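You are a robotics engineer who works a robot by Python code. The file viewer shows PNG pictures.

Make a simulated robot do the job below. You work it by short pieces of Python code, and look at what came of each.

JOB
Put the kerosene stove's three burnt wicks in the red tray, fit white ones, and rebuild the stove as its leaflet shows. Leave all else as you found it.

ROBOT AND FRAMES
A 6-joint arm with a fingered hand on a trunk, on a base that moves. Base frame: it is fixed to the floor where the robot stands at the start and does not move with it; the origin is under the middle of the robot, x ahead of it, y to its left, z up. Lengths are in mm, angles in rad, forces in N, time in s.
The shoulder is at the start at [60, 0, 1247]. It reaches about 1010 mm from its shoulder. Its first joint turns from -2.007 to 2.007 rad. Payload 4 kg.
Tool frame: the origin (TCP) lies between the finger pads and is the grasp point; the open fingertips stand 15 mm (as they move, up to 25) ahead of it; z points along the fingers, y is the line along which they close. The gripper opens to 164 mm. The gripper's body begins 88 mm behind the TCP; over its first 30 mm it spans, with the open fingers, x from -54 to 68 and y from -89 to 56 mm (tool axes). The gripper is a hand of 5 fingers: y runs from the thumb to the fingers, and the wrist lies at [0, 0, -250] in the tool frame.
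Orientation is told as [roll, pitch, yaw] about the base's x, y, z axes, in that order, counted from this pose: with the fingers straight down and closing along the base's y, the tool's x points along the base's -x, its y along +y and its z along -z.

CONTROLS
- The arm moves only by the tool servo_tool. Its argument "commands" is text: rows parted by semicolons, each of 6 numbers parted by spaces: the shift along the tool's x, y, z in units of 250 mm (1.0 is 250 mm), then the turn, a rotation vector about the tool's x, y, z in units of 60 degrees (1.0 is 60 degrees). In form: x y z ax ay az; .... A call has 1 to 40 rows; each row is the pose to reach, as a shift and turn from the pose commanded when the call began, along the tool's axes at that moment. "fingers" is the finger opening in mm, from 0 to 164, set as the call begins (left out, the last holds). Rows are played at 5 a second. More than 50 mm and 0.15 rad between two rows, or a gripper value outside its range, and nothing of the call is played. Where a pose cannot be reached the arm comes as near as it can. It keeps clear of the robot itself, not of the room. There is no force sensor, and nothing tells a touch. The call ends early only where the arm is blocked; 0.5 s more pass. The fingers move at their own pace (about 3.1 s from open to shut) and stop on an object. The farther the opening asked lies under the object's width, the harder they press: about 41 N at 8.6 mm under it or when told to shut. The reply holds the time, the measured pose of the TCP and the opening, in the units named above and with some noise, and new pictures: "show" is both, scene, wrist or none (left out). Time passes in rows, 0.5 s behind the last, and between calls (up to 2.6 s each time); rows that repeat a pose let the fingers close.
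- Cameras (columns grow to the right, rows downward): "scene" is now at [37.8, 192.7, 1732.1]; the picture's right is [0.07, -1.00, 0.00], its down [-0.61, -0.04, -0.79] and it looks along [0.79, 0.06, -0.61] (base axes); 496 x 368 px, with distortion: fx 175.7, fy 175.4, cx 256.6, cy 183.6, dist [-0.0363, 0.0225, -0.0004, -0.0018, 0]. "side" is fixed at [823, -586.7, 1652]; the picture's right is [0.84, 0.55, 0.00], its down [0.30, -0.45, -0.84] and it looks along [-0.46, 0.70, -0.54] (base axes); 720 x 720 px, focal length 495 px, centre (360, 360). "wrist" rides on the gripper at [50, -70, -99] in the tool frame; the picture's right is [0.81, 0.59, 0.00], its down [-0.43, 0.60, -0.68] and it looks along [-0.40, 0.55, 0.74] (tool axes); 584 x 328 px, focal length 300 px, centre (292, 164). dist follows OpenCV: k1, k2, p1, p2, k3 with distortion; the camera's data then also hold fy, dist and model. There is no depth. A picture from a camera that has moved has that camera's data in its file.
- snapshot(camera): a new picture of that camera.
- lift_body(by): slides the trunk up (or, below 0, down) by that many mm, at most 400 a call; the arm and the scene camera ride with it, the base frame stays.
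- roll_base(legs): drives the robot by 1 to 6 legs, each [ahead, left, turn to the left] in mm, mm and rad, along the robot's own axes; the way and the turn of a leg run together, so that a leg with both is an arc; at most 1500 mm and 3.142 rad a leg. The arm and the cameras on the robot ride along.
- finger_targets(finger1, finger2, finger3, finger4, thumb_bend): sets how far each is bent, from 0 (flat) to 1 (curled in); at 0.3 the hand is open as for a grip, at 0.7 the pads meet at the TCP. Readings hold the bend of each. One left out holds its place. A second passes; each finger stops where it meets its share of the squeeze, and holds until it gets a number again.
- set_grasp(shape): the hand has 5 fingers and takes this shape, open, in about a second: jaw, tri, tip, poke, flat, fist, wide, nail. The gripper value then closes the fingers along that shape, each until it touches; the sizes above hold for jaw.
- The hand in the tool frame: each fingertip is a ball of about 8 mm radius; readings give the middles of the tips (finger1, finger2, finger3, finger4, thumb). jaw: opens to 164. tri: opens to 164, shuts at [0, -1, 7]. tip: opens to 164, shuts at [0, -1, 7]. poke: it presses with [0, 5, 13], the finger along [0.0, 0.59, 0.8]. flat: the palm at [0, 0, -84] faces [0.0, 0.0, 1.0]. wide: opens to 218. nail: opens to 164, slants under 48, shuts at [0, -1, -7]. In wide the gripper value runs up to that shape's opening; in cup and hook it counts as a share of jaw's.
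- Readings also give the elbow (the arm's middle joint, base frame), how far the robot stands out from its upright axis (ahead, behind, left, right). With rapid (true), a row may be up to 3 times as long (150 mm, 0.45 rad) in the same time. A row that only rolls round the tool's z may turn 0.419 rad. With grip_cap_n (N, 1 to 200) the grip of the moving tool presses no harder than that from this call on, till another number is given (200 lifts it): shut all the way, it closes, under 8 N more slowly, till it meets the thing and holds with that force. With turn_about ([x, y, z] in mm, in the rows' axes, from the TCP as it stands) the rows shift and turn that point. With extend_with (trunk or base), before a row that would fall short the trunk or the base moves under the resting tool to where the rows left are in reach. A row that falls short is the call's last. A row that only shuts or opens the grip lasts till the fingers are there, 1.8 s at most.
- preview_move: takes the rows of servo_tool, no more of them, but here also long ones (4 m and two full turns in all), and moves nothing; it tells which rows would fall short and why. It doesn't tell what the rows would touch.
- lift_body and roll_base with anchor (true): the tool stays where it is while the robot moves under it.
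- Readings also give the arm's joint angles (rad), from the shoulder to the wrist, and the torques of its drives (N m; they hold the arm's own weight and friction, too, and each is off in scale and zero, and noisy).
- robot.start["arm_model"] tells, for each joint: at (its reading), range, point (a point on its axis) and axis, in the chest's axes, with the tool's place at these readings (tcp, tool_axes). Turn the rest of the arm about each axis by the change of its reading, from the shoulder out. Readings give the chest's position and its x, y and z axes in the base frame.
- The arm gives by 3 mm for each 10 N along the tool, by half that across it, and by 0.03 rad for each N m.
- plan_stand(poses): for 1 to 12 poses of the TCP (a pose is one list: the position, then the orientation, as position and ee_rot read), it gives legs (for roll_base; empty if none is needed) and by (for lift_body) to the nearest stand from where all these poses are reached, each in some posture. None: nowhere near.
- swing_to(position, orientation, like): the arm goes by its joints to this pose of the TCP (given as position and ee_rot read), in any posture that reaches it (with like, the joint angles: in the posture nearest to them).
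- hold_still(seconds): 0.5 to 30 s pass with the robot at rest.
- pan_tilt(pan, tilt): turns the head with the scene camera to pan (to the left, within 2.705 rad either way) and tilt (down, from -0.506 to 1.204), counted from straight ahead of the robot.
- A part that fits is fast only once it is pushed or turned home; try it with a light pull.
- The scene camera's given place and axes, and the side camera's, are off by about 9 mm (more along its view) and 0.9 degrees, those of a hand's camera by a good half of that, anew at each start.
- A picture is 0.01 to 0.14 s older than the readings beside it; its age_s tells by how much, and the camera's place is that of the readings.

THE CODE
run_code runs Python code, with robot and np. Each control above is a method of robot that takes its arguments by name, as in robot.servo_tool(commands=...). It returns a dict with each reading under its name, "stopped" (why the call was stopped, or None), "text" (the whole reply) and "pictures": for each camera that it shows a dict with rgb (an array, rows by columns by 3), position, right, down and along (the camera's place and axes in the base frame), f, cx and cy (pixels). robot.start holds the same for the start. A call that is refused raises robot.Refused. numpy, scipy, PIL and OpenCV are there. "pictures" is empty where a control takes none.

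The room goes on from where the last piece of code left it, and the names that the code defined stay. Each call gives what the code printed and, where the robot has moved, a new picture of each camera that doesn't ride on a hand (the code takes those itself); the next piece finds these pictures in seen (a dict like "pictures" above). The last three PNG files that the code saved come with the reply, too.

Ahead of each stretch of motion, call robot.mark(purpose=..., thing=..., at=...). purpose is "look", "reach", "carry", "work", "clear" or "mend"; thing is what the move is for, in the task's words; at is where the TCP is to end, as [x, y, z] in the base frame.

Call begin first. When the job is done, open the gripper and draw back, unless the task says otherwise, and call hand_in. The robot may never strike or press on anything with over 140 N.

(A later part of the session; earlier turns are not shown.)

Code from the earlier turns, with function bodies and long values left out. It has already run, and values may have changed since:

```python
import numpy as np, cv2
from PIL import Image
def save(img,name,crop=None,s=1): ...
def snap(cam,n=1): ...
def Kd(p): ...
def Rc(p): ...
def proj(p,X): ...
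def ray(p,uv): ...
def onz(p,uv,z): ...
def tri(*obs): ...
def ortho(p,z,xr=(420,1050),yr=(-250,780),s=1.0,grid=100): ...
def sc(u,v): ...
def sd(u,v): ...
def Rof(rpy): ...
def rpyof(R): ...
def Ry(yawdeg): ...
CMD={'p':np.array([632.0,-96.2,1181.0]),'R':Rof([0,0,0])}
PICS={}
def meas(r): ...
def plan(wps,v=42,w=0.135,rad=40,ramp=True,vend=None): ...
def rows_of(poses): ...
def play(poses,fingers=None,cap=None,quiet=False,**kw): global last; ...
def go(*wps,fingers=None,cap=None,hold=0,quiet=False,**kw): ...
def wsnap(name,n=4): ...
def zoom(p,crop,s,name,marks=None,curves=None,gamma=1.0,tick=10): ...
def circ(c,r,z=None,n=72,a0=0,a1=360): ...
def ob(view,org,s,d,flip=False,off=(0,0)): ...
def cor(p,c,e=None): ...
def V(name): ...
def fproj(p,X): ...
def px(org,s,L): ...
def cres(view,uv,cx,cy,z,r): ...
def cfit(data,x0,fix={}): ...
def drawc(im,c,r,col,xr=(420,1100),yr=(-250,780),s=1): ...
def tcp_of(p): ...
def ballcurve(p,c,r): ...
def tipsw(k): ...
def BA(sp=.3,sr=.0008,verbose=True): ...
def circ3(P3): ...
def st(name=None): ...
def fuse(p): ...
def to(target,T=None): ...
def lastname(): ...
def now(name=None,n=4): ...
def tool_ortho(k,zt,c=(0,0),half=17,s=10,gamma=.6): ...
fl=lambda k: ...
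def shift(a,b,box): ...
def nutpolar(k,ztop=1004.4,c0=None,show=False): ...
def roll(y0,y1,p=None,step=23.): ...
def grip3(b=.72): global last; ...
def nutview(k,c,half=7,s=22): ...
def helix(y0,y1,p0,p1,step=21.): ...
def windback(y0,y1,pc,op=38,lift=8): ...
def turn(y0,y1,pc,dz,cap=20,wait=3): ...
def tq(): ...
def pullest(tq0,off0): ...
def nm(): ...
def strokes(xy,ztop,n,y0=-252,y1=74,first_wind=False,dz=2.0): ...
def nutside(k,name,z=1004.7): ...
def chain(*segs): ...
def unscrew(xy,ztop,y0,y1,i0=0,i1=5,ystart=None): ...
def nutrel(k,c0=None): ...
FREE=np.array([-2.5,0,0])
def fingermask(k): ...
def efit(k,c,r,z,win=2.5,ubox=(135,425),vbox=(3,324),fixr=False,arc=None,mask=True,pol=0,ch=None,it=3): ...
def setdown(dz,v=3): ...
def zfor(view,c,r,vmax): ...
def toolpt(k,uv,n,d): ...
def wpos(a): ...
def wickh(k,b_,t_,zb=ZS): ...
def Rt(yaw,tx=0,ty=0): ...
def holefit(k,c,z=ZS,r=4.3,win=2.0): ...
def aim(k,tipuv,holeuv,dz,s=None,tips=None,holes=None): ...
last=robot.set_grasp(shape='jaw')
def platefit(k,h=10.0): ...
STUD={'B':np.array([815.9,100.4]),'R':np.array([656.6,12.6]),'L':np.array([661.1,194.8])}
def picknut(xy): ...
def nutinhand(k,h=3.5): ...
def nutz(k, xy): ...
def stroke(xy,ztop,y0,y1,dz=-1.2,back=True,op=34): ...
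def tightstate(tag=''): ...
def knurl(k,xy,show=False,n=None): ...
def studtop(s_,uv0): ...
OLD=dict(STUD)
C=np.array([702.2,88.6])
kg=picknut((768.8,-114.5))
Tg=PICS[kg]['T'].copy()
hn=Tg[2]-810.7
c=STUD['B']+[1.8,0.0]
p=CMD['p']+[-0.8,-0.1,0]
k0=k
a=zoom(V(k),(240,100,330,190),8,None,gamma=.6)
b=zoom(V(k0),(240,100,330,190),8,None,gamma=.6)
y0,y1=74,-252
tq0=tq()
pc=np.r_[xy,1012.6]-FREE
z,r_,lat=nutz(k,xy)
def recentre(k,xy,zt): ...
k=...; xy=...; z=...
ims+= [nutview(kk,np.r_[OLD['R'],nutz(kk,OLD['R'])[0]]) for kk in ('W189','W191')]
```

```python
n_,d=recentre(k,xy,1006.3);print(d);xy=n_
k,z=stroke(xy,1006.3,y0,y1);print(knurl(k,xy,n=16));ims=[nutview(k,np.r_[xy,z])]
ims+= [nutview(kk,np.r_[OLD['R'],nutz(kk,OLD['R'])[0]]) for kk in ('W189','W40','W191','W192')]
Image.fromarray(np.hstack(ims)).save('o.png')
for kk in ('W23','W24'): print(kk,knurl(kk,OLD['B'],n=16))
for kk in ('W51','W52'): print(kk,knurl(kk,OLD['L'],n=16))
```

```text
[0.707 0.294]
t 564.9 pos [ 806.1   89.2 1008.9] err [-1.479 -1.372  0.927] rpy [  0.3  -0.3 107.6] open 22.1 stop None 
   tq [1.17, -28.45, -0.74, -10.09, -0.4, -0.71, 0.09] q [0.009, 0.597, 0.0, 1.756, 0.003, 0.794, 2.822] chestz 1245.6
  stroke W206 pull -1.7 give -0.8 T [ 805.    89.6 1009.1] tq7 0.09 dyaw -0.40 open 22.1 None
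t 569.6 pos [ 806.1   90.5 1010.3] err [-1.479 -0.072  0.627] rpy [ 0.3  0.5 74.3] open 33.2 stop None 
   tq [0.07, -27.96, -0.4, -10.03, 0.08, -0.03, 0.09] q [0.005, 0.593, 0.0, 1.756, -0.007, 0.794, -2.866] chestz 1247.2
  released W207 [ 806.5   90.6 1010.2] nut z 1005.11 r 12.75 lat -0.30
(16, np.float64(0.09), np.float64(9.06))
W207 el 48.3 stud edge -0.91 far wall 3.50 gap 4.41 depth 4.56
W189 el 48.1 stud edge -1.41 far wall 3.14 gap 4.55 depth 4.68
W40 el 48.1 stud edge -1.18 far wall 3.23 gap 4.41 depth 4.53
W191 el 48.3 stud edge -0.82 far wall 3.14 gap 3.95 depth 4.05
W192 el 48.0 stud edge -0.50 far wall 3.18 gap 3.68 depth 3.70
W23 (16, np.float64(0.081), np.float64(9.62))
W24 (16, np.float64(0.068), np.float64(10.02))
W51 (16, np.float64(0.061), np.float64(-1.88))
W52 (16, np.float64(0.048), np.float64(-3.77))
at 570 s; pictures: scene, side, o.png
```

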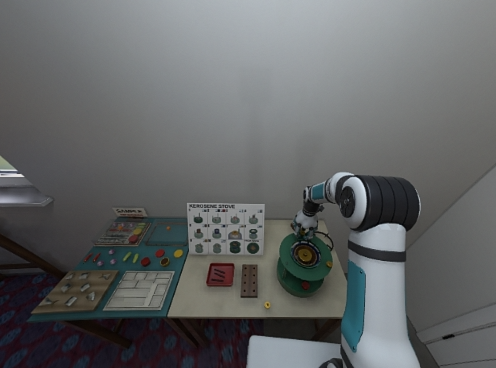

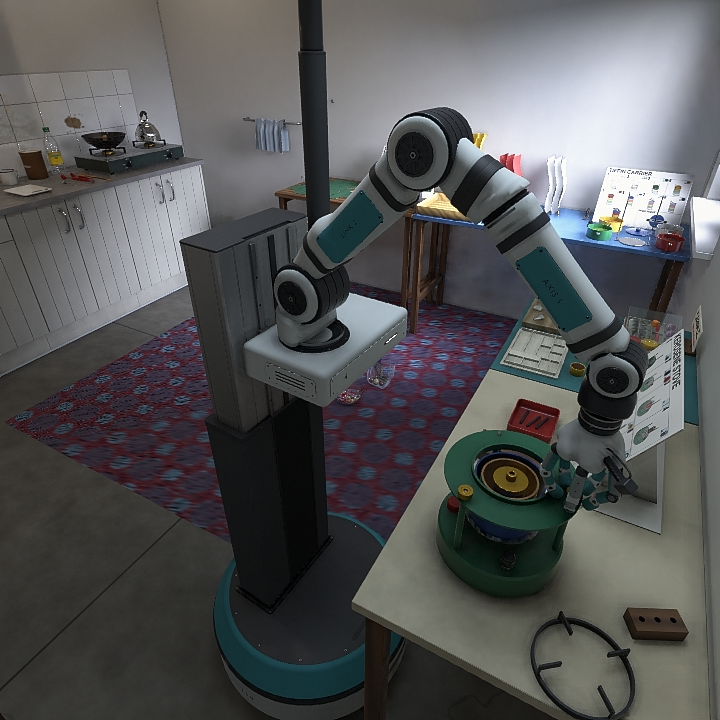

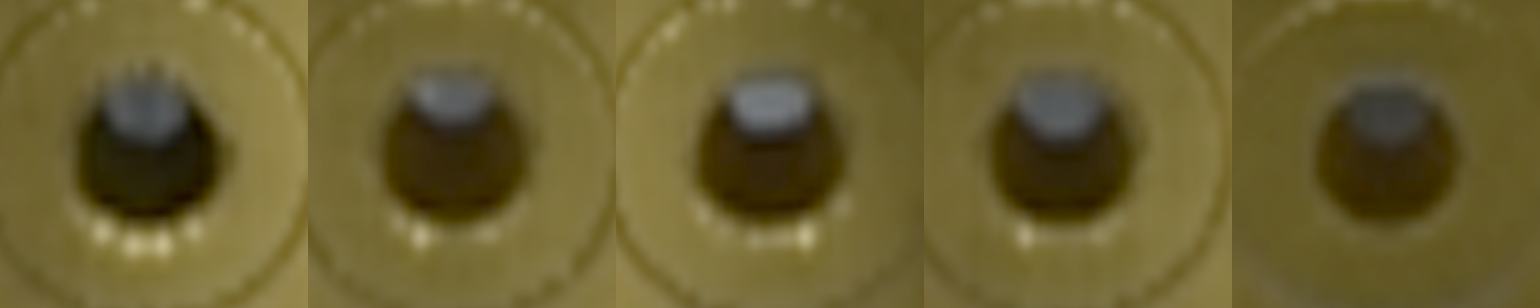

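```python
def snug(xy,y0,first=120,step=16,ymin=-250,maxn=12,start=True):
    if start:
        pc=np.r_[xy,1008.7]-FREE;turn(y0,y0-first,pc,-0.3);y=y0-first
    else: y=y0
    k=nm();now(k);ph=knurl(k,xy,n=16);tightstate('y %d phase %s'%(y,ph[1:]));ph=ph[2];lag=0
    for i in range(maxn):
        T=PICS[k]['T'];c_=nutpolar(k,1004.7,c0=xy*1.0)[0][:2]
        if np.linalg.norm(c_-T[:2])>3.0 or np.linalg.norm(c_-xy)>2.5: print('off centre',c_,T);break
        if last['joint torques'][6]>=0.2: print('torque up');break
        s_=step if lag<4 else max(4,min(step,15-lag))
        if y-s_<ymin: print('end of stroke');break
        y-=s_;play([(CMD['p'].copy(),Ry(y))],quiet=True);k=nm();now(k);q=knurl(k,xy,n=16)
        l=(q[2]-(ph-s_)+4)%22.5-4;lag=max(0,lag+l);ph=q[2];tightstate('y %d phase %s lag %.1f total %.1f'%(y,q[1:],l,lag))
        if lag>=12: print('nut has stopped');break
    return y,k
n_,d=recentre(k,xy,1005.3);print(d);xy=n_
yB,k=snug(xy,74)
a=nutview(k,np.r_[xy,nutz(k,xy)[0]]);b=zoom(V(k),(240,110,330,190),308/80,None,gamma=.6)
Image.fromarray(np.hstack([a,b[:308]])).resize((1300,612)).save('o.png')
```

```text
[0.341 0.033]
t 572.2 pos [ 806.    90.2 1008.3] err [-1.699 -0.384  0.227] rpy [ -0.3  -0.1 -46.1] open 19.7 stop None 
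   tq [0.37, -27.08, -0.43, -9.21, -0.17, -0.23, 0.07] q [0.005, 0.595, 0.0, 1.758, -0.003, 0.792, -0.77] chestz 1247.2
   y -46 phase (np.float64(0.09), np.float64(1.51)) tq7 0.07 dyaw -0.07 err [-1.7 -0.4  0.2] open 19.7 None
   y -62 phase (np.float64(0.076), np.float64(9.6)) lag 1.6 total 1.6 tq7 0.13 dyaw 0.24 err [-1.3 -0.2  0.1] open 19.7 None
   y -78 phase (np.float64(0.073), np.float64(-6.1)) lag 0.3 total 1.9 tq7 0.08 dyaw 0.31 err [-1.2 -0.2  0.1] open 19.7 None
   y -94 phase (np.float64(0.088), np.float64(2.27)) lag 1.9 total 3.8 tq7 0.15 dyaw 0.09 err [-1.5  1.8  2.3] open 19.7 None
   y -110 phase (np.float64(0.066), np.float64(-10.81)) lag 2.9 total 6.7 tq7 0.22 dyaw 0.28 err [-1.3  1.7  2.3] open 19.8 None
torque up
W212 el 48.6 stud edge -0.55 far wall 3.32 gap 3.86 depth 3.99
at 575 s; pictures: scene, side, o.png
```

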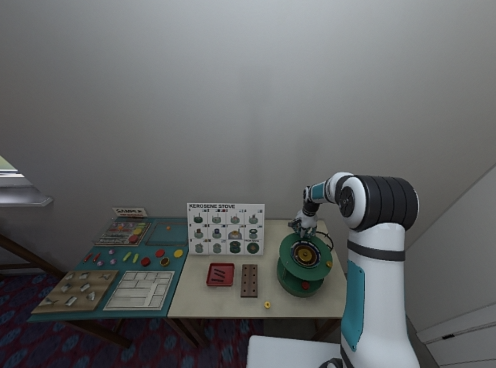

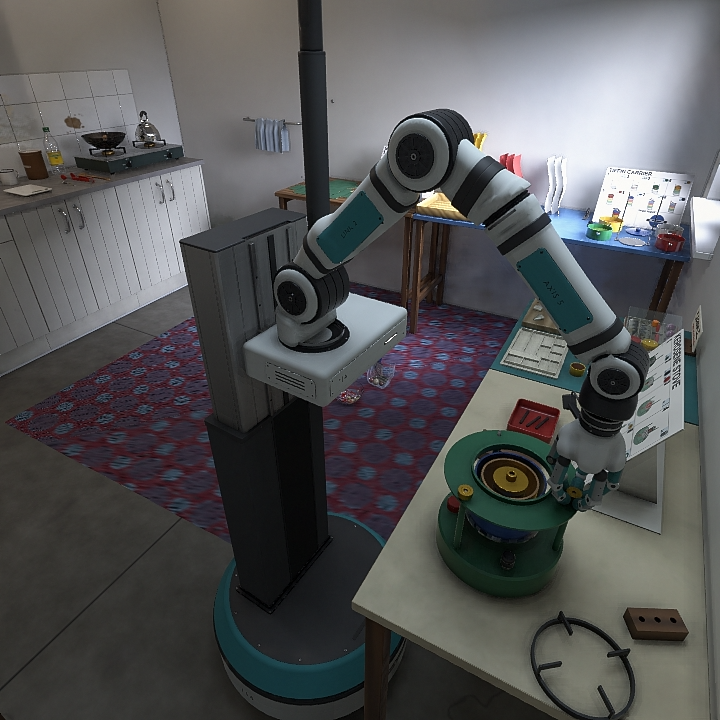

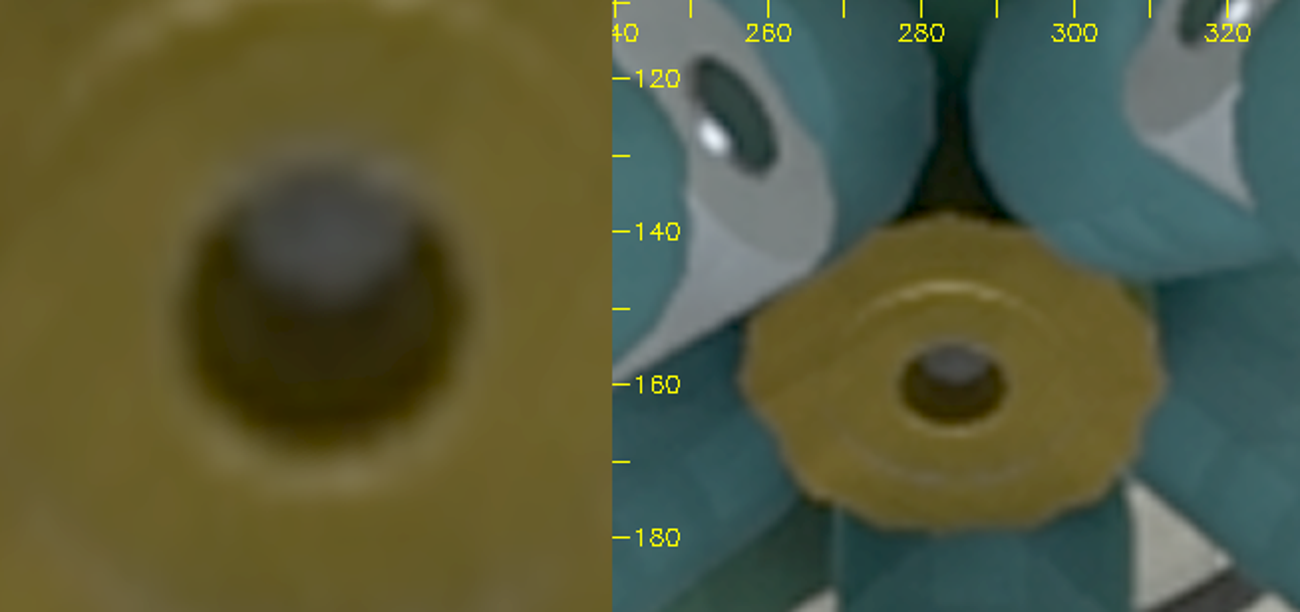

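```python
def snug2(xy,y,k,step=8,maxn=3,lag=0):
    ph=knurl(k,xy,n=16)[2]
    for i in range(maxn):
        y-=step;play([(CMD['p'].copy(),Ry(y))],quiet=True);k=nm();now(k);q=knurl(k,xy,n=16)
        l=(q[2]-(ph-step)+6)%22.5-6;lag+=l;ph=q[2];T=PICS[k]['T'];c_=nutpolar(k,1004.7,c0=xy*1.0)[0][:2]
        tightstate('y %d phase %s lag %.1f total %.1f ecc %s'%(y,q[1:],l,lag,(c_-T[:2]).round(1)))
        if l>0.55*step or lag>=14 or np.linalg.norm(c_-T[:2])>2.5: break
    return y,k,lag
yB,k,lag=snug2(xy,yB,k,lag=6.7)
a=nutview(k,np.r_[xy,nutz(k,xy)[0]]);b=zoom(V(k),(240,110,330,190),308/80,None,gamma=.6)
Image.fromarray(np.hstack([a,b[:308]])).resize((1300,612)).save('o.png')
```

```text
y -118 phase (np.float64(0.08), np.float64(4.41)) lag 0.7 total 7.4 ecc [ 0.3 -0.3] tq7 0.24 dyaw 0.43 err [-1.5  1.5  2.3] open 19.8 None
   y -126 phase (np.float64(0.071), np.float64(-4.04)) lag -0.5 total 7.0 ecc [ 0.4 -0.3] tq7 0.3 dyaw 0.64 err [-1.6  1.4  2.2] open 20.0 None
   y -134 phase (np.float64(0.043), np.float64(-5.06)) lag 7.0 total 14.0 ecc [ 0.3 -0.1] tq7 0.26 dyaw 0.33 err [-1.6  1.8  2.2] open 19.9 None
W215 el 48.4 stud edge -0.36 far wall 3.14 gap 3.50 depth 3.55
at 576 s; pictures: scene, side, o.png
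```

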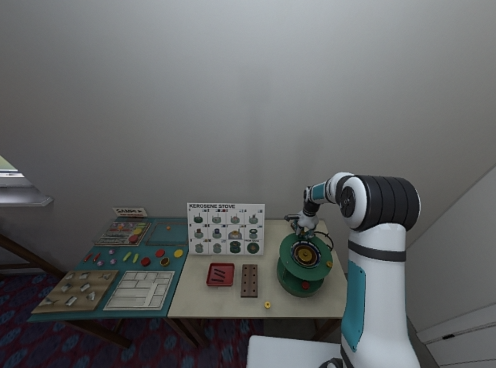

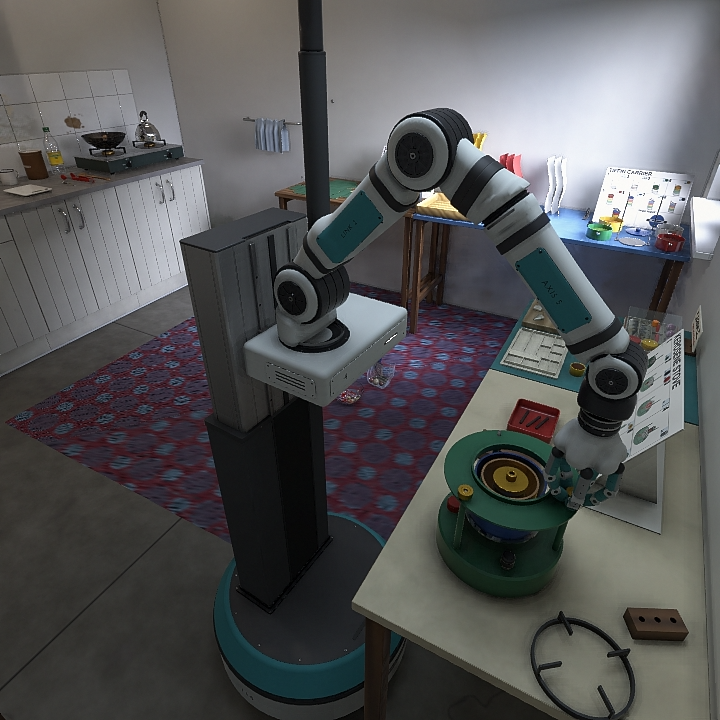

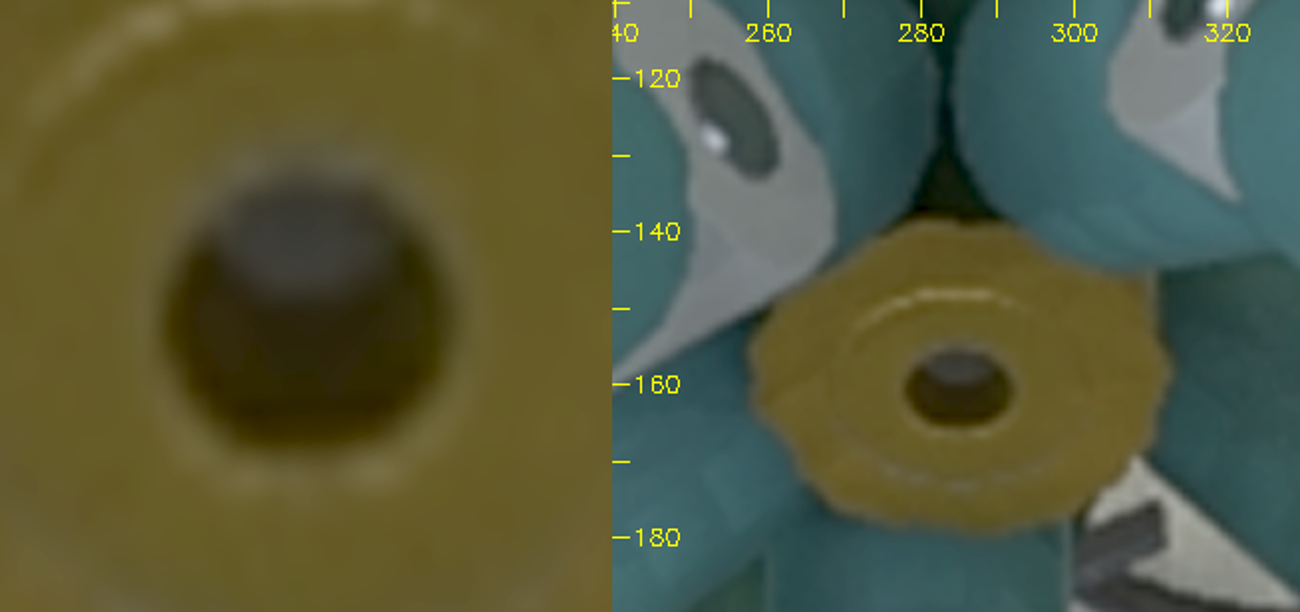

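```python
robot.mark(purpose='clear',thing='second nut',at=[806,90.5,1040])
p=CMD['p'].copy()
play([(p+[0,0,z],Ry(yB+dy)) for z,dy in ((1,3),(3,5),(10,5),(24,5),(32,5))],fingers=37)
st(nm());k=lastname();nb=nutpolar(k,1004.6,c0=xy*1.0);print(k,nb[:2],knurl(k,xy,n=16));nutview(k,nb[0])
print('collar',efit(k,C,68,999.5,win=2,fixr=True))
save(PICS[k]['rgb'],'wr.png',s=2)
S=V('Si')
for z in (1130,1160,1190): print(z,[onz(S,uv,z).round(0) for uv in ((407,309),(325,380),(245,343))])
print(tri((S,(407,309)),(V('Cf'),(249.5,336.5))))
```

```text
t 577.7 pos [ 807.5   91.1 1039.2] err [-0.199  0.516 -0.873] rpy [   0.1    0.  -129.1] open 36.5 stop None 
   tq [0.4, -28.47, -0.52, -11.18, 0.07, -0.05, 0.04] q [0.009, 0.541, 0.0, 1.752, 0.0, 0.846, 0.674] chestz 1246.6
  TCP [ 807.    90.7 1039.2] off [-0.7  0.1 -0.9] rpy [   0.03   -0.01 -129.12] tips [[15.6, 22.0, 6.8], [-16.1, 21.9, 5.8], [0.5, -27.2, 6.6]] circle(tool) [-0.18 -0.07] r 19.13 tipz [1032.4 1033.4 1032.6]
W216 (array([ 806.583,   92.255, 1004.6  ]), np.float64(12.430820100227042)) (16, np.float64(0.059), np.float64(-1.97))
W216 el 55.8 stud edge 0.05 far wall 3.36 gap 3.32 depth 4.37
collar (array([702.35,  90.16, 999.5 ]), np.float64(68.0), 0.07, 15)
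1130 [array([ 359.,  311., 1130.]), array([ 370.,  -16., 1130.]), array([ 158.,   -1., 1130.])]
1160 [array([ 386.,  258., 1160.]), array([ 397.,  -50., 1160.]), array([ 197.,  -35., 1160.])]
1190 [array([ 413.,  206., 1190.]), array([ 423.,  -83., 1190.]), array([ 235.,  -70., 1190.])]
(array([ 355.58 ,  312.863, 1127.63 ]), [array([-1.2,  0.2]), array([-0.4, -1.2])])
at 578 s; pictures: scene, side, wr.png
```

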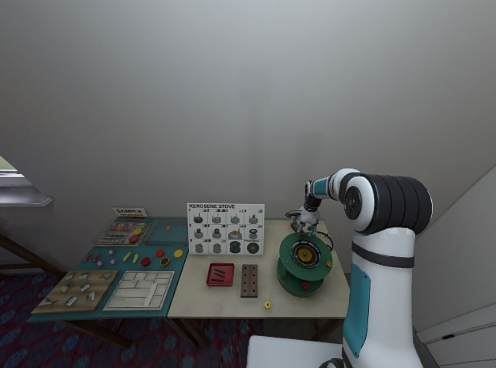

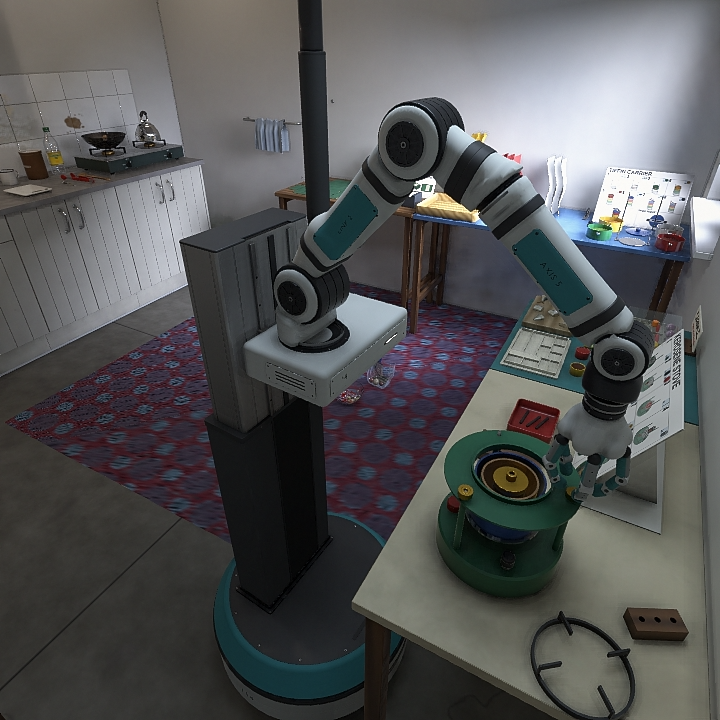

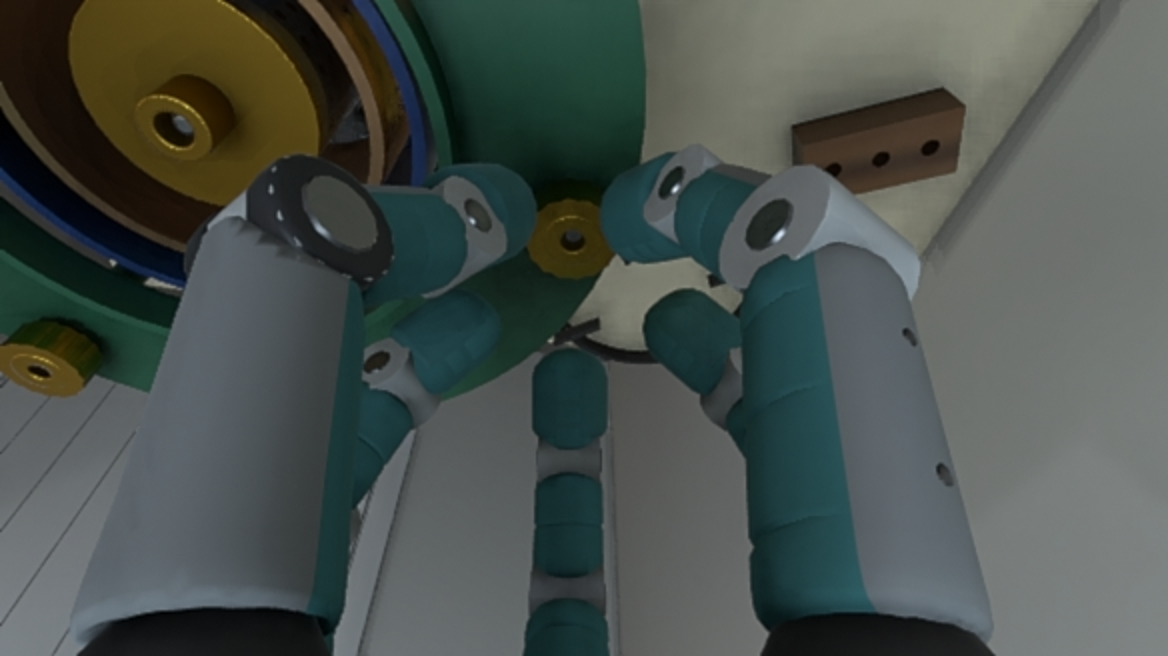

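```python
STUD['B']=np.array([806.4,91.0])
c=np.array([539.2,248.0])+[2.0,0]
ps=plan([([640,190,1042],-70),([*c,1035],-35),([*c,985],-20)],v=[44,44,30],w=0.145,rad=[40,30])
print(robot.preview_move(commands=rows_of(ps))['text'])
robot.mark(purpose='reach',thing='third nut',at=[539,248,818])
play(ps)
r=robot.lift_body(by=-100);last=r;print(r['text']);CMD['p']=CMD['p']+[0,0,-100]
```

```text
every row is in reach
fingertips at the last pose, as now bent (base frame): [[513.0, 248.0, 979.0], [532.0, 274.0, 978.0], [562.0, 262.0, 979.0], [561.0, 232.0, 979.0], [531.0, 223.0, 978.0]]
t 581.0 pos [538.1 247.6 985.7] err [-3.1 -0.4  0.7] rpy [ -0.4   0.2 -19.9] open 36.5 stop None 
   tq [0.44, -16.39, -0.69, -6.15, 0.17, -0.15, 0.02] q [-0.503, 0.202, 0.0, 2.496, 0.0, 0.449, -0.719] chestz 1246.9
time: 582.7
position: [538.6, 246.7, 887.7]
ee_rot: [-0.004, 0.002, -0.351]
opening: 36.5
shape: jaw
bend: [0.61, 0.61, 0.61, 0.61, 0.61]
fingertips: [[25.4, -9.6, 5.8], [15.6, 22.0, 6.8], [-16.1, 21.9, 5.8], [-24.5, -8.0, 5.8], [0.5, -27.2, 6.6]]
joint angles: [-0.503, 0.197, 0.0, 2.496, 0.0, 0.452, -0.717]
joint torques: [0.18, -15.89, -0.54, -7.14, 0.05, -0.19, 0.07]
elbow: [354.2, 147.9, 1482.5]
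trunk travel left (down, up): [-675.0, 315.0]
robot x, y, heading: [201.0, 95.0, -0.003]
stands out: [401.0, 340.0, 308.0, 308.0]
chest position: [202.2, 94.6, 1146.1]
chest axes: [[1.0, 0.0001, -0.0006], [-0.0001, 1.0, -0.0013], [0.0006, 0.0013, 1.0]]
head pan, tilt: [0.07, 0.654]
at 583 s; pictures: scene, side
```

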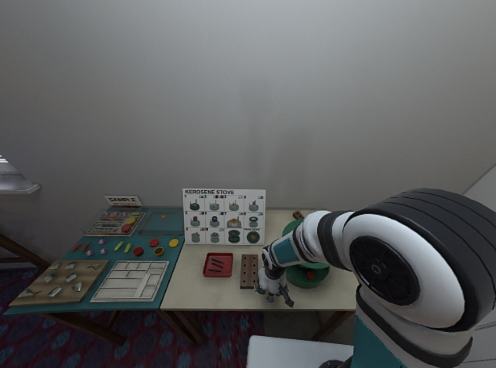

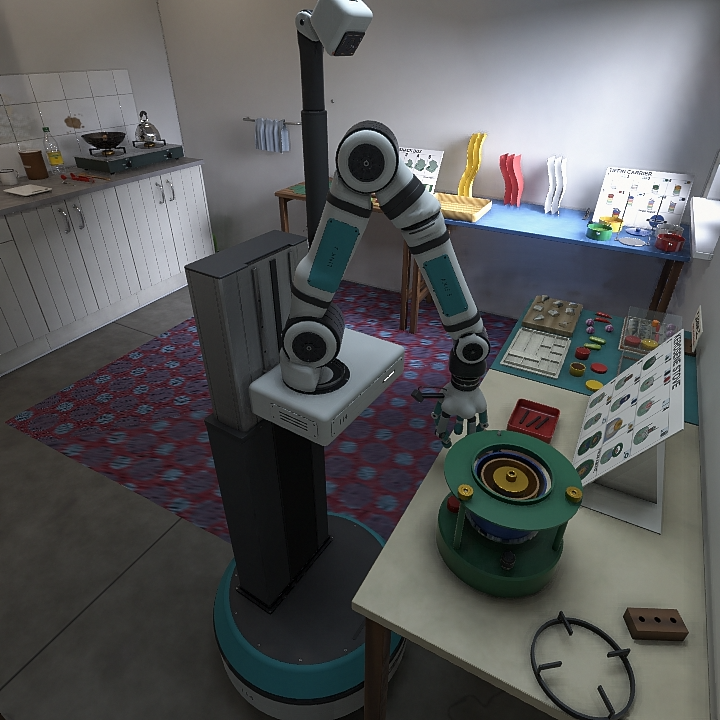

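```python
PICS['Sj']=snap('side',12)
zoom(V('Sj'),(430,410,600,545),7,'side.png',gamma=.7,curves=[np.array([[*STUD['L'],1001],[*STUD['L'],989.5],[*STUD['B'],1004.6],[*STUD['R'],1004.6]]),circ(C,120,989.5,n=120)]);
now(nm());k=lastname();nb=nutpolar(k,810.7,c0=np.array([539.2,248.]));print(k,PICS[k]['T'].round(1),nb[:2])
go((to((nb[0][0],nb[0][1],838)),2),v=20,w=0.12)
st(nm());k=lastname();nb=nutpolar(k,810.7,c0=nb[0][:2]);print(k,nb[:2],efit(k,nb[0],3.5,810.7,win=2,mask=False))
save(PICS[k]['rgb'],'wr.png',s=2)
```

```text
W217 [538.5 247.1 886.7] (array([538.446, 248.448, 810.7  ]), np.float64(12.568562318713397))
t 584.0 pos [539.4 249.4 836.8] err [-1.776  0.046  0.53 ] rpy [-0.1  0.2  2.1] open 36.5 stop None 
   tq [0.24, -19.6, -0.45, -4.54, 0.04, -0.21, 0.04] q [-0.51, 0.363, 0.0, 2.48, 0.0, 0.302, -1.098] chestz 1146.1
  TCP [538.9 249.7 837.2] off [-2.3  0.3  0.9] rpy [-0.01  0.12  2.12] tips [[15.6, 22.0, 6.8], [-16.1, 21.9, 5.8], [0.5, -27.2, 6.6]] circle(tool) [-0.18 -0.07] r 19.13 tipz [830.4 831.3 830.6]
W218 (array([539.343, 248.828, 810.7  ]), np.float64(12.469430806799066)) (array([539.36, 248.87, 810.7 ]), np.float64(3.26), 0.08, 180)
at 584 s; pictures: scene, side, side.png, wr.png
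```

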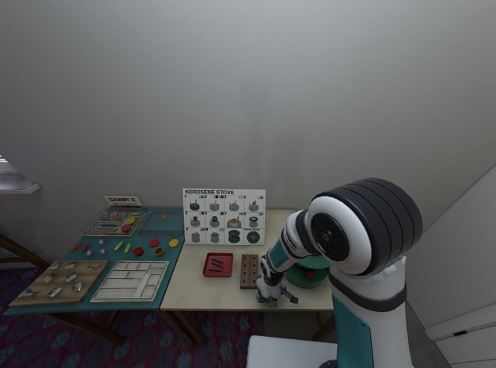

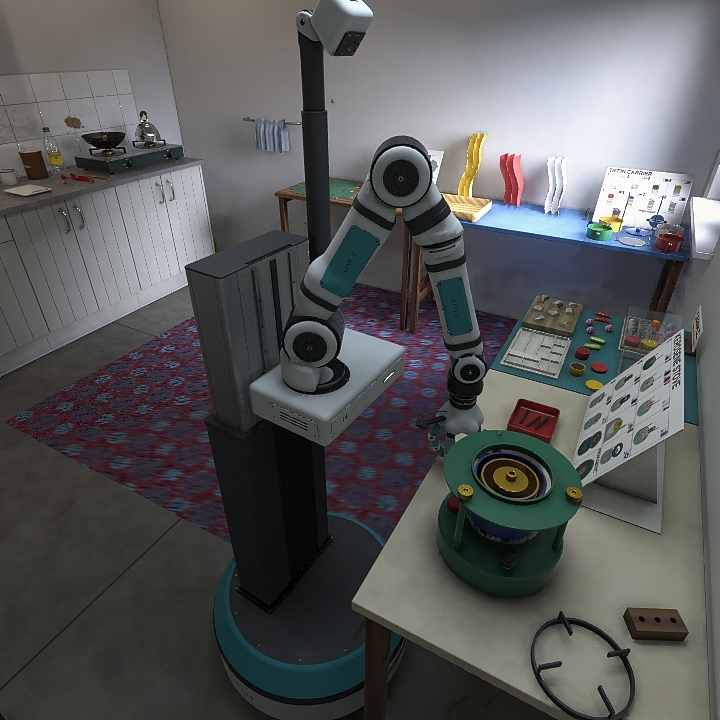

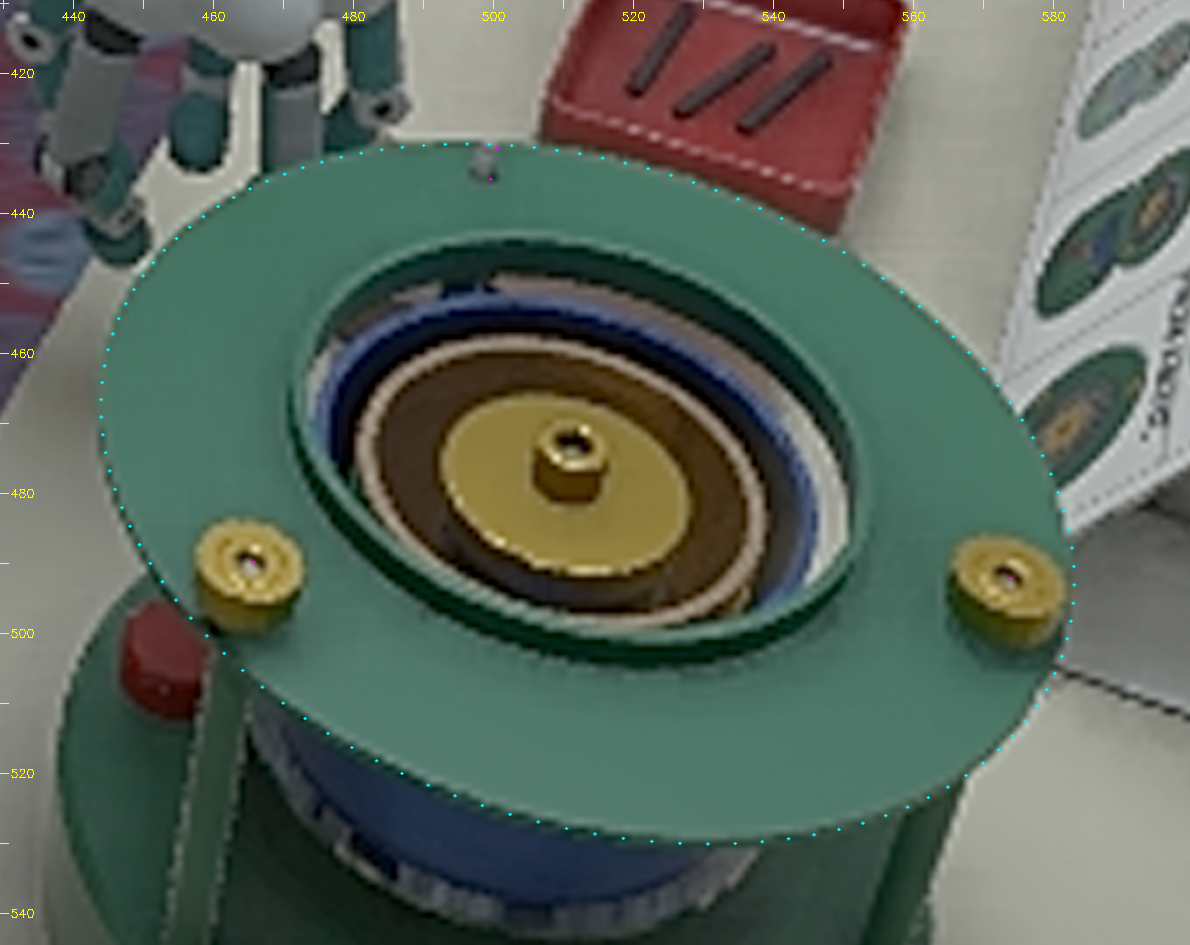

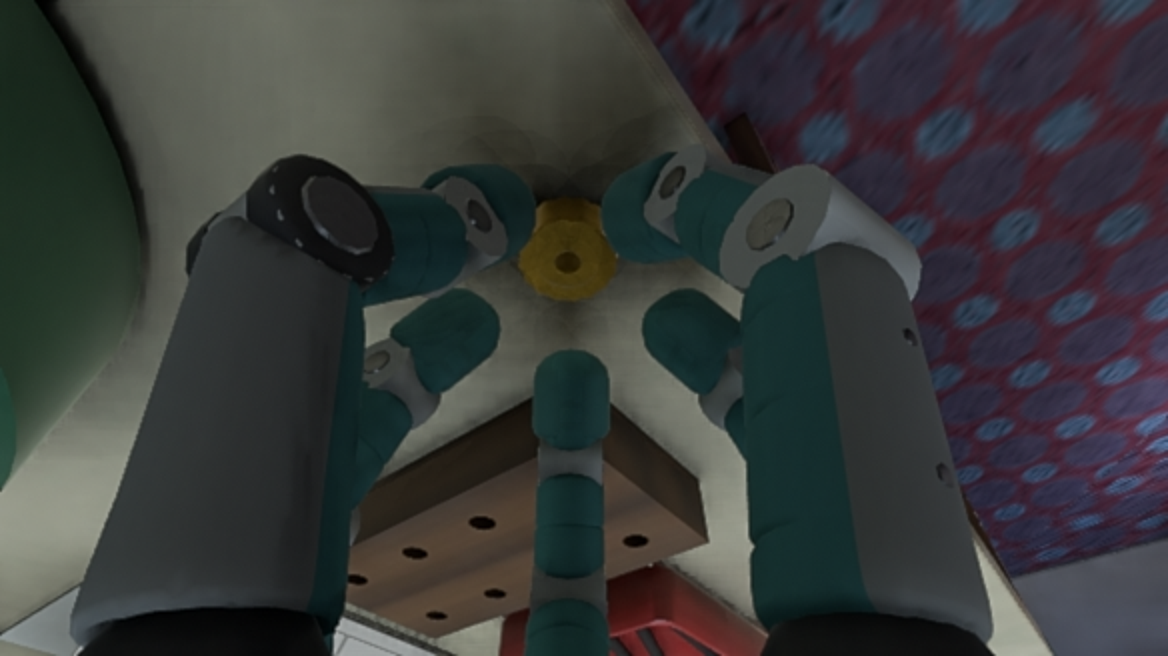

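```python
STUD['L']=np.array([646.5,177.5])
kg=picknut((539.5,249.1));Tg=PICS[kg]['T'].copy();hn=Tg[2]-810.7;print(hn);rel=nutinhand(kg,hn)
robot.mark(purpose='carry',thing='third nut to its stud',at=[646.5,177.5,1030])
p=CMD['p'].copy();c=STUD['L']+[2.0,0.0]
ps=plan([(p+[0,0,110],26),([565,238,1040],56),([*c,1046],84),([*c,1030],86)],v=[30,44,38,12],rad=[25,45,10],w=0.145)
print(robot.preview_move(commands=rows_of(ps))['text'][:100])
play(ps)
st(nm());k=lastname();print(k);rel=nutinhand(k,hn)
print('collar',efit(k,C,72,999.5,win=2,fixr=True),efit(k,C,68,999.5,win=2,fixr=True))
zoom(V(k),(140,0,430,230),4,'wr.png',gamma=.6,curves=[circ(STUD['L'],3,1001,n=16),circ(STUD['L'],4,989.5,n=16),circ(C,68,999.5,n=120),circ(C,120,989.5,n=180)]);
zoom(V(k),(265,95,310,140),16,'wr2.png',gamma=.45,curves=[circ(STUD['L'],3,989.5,n=24),circ(STUD['L'],3,995,n=24)],tick=5);
```

```text
t 586.4 pos [538.7 249.2 815.8] err [-3.268 -0.566 -0.279] rpy [-0.1  0.1  1.9] open 24.2 stop None 
   tq [0.26, -20.28, -0.3, -3.95, 0.13, -0.16, 0.0] q [-0.508, 0.433, 0.0, 2.466, 0.002, 0.244, -1.098] chestz 1146.1
  TCP [538.4 250.1 816.1] off [-3.6  0.4  0. ] rpy [-0.08  0.07  1.91] tips [[10.4, 14.8, 5.9], [-10.0, 14.6, 4.6], [0.1, -17.3, 4.8]] circle(tool) [0.34 0.33] r 9.63 tipz [810.2 811.4 811.3]
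5.382187169434815
W220 bore rel [-0.49  0.21 -5.38] (np.float64(3.27), 0.06, 180) rim rel [-0.6   0.12 -5.38] r 12.61
every row is in reach
fingertips at the last pose, as now bent (base frame): [[650.0, 160.0, 1024.0]
t 589.7 pos [ 647.1  178.2 1028.2] err [-1.4  0.7 -1.8] rpy [ 0.1  0.  86. ] open 24.4 stop None 
   tq [-0.4, -17.19, -0.32, -11.42, -0.02, -0.23, 0.04] q [-0.211, 0.037, 0.0, 2.196, 0.002, 0.909, -2.861] chestz 1146.1
  TCP [ 647.2  178.  1029.3] off [-1.3  0.5 -0.7] rpy [ 0.11 -0.   86.  ] tips [[10.4, 14.8, 5.9], [-10.0, 14.6, 4.6], [0.1, -17.3, 4.8]] circle(tool) [0.34 0.33] r 9.63 tipz [1023.4 1024.7 1024.5]
W221
W221 bore rel [-0.25  0.19 -5.38] (np.float64(3.35), 0.07, 180) rim rel [-0.39  0.08 -5.38] r 12.67
collar (array([702.19,  88.35, 999.5 ]), np.float64(72.0), 0.07, 28) (array([701.81,  88.64, 999.5 ]), np.float64(68.0), 0.08, 29)
at 590 s; pictures: scene, side, wr.png, wr2.png
```

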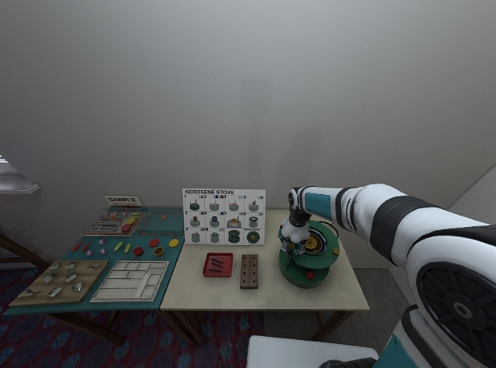

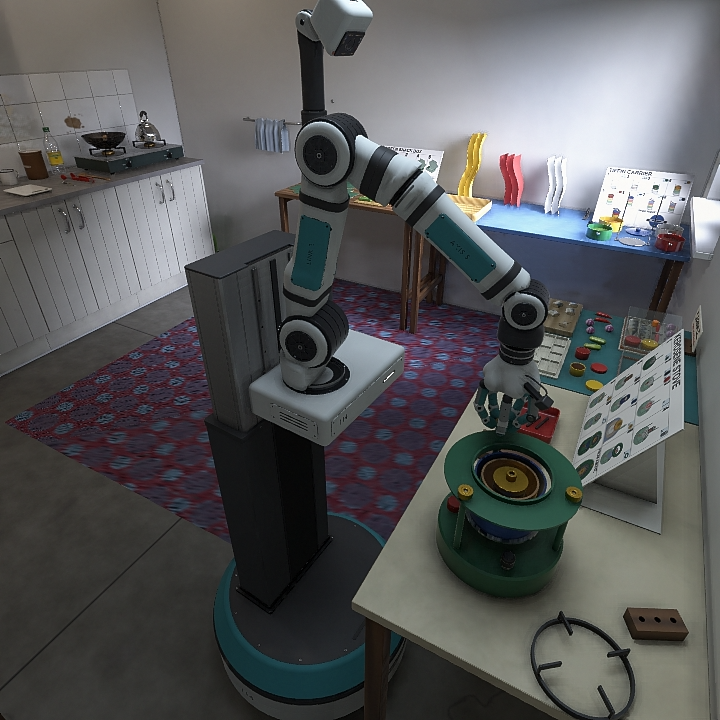

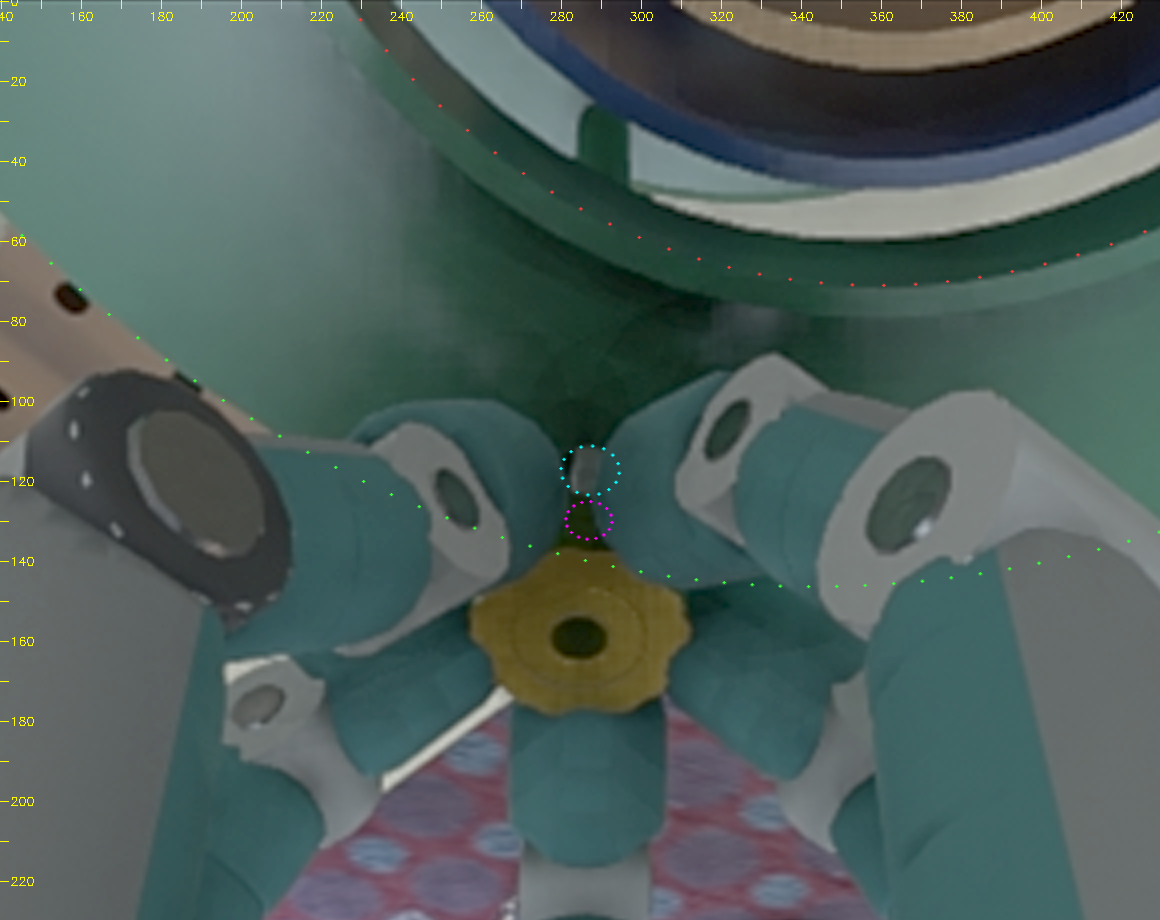

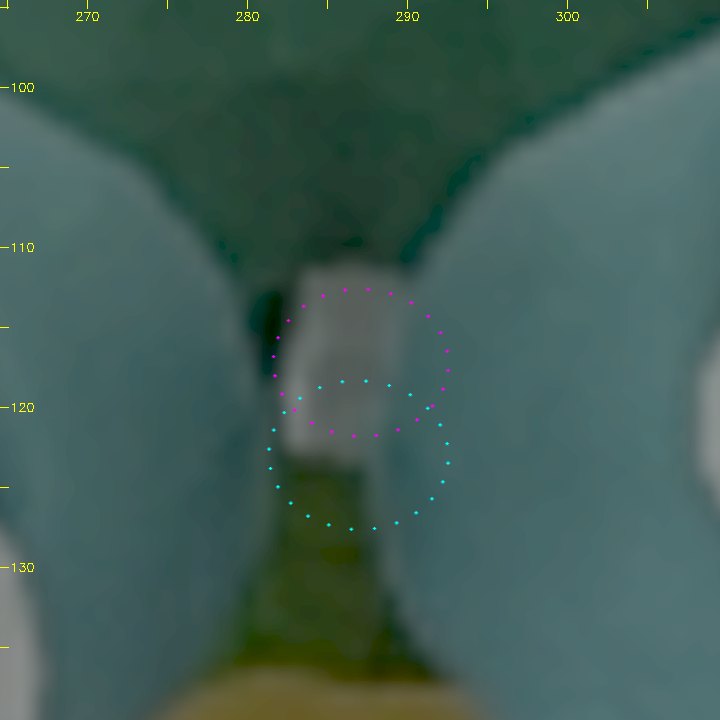

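```python
STUD['L']=np.array([646.3,177.3])
robot.mark(purpose='carry',thing='third nut onto its stud',at=[646.5,177.3,1016])
tq0=tq();p=CMD['p']+[-0.4,-0.6,0]
play([(p+[0,0,z],CMD['R']) for z in (-3,-6,-8.5,-11,-13)])
k0=k;st(nm());k=lastname();print(k,tq()-tq0);nutinhand(k,hn)
a=zoom(V(k),(240,100,330,190),8,None,gamma=.6);b=zoom(V(k0),(240,100,330,190),8,None,gamma=.6)
Image.fromarray(np.hstack([a,b])).save('o.png')
```

```text
t 591.0 pos [ 645.3  175.3 1016.2] err [-2.8 -1.6 -0.8] rpy [ 0.1  0.  85.9] open 24.6 stop None 
   tq [0.44, -16.68, -0.14, -11.34, 0.02, -0.11, 0.04] q [-0.209, 0.052, 0.0, 2.215, 0.002, 0.874, -2.862] chestz 1146.1
  TCP [ 645.4  176.1 1016.6] off [-2.7 -0.8 -0.4] rpy [ 0.12 -0.05 85.9 ] tips [[11.0, 14.0, 5.3], [-10.9, 14.5, 5.3], [0.2, -18.0, 4.7]] circle(tool) [-0.28 -0.02] r 9.99 tipz [1011.3 1011.4 1011.9]
W222 [0.84 0.51 0.18 0.08 0.04 0.12 0.  ]
W222 bore rel [ 0.03  0.01 -5.38] (np.float64(3.32), 0.05, 180) rim rel [ 0.08 -0.1  -5.38] r 12.64
at 591 s; pictures: scene, side, o.png
```

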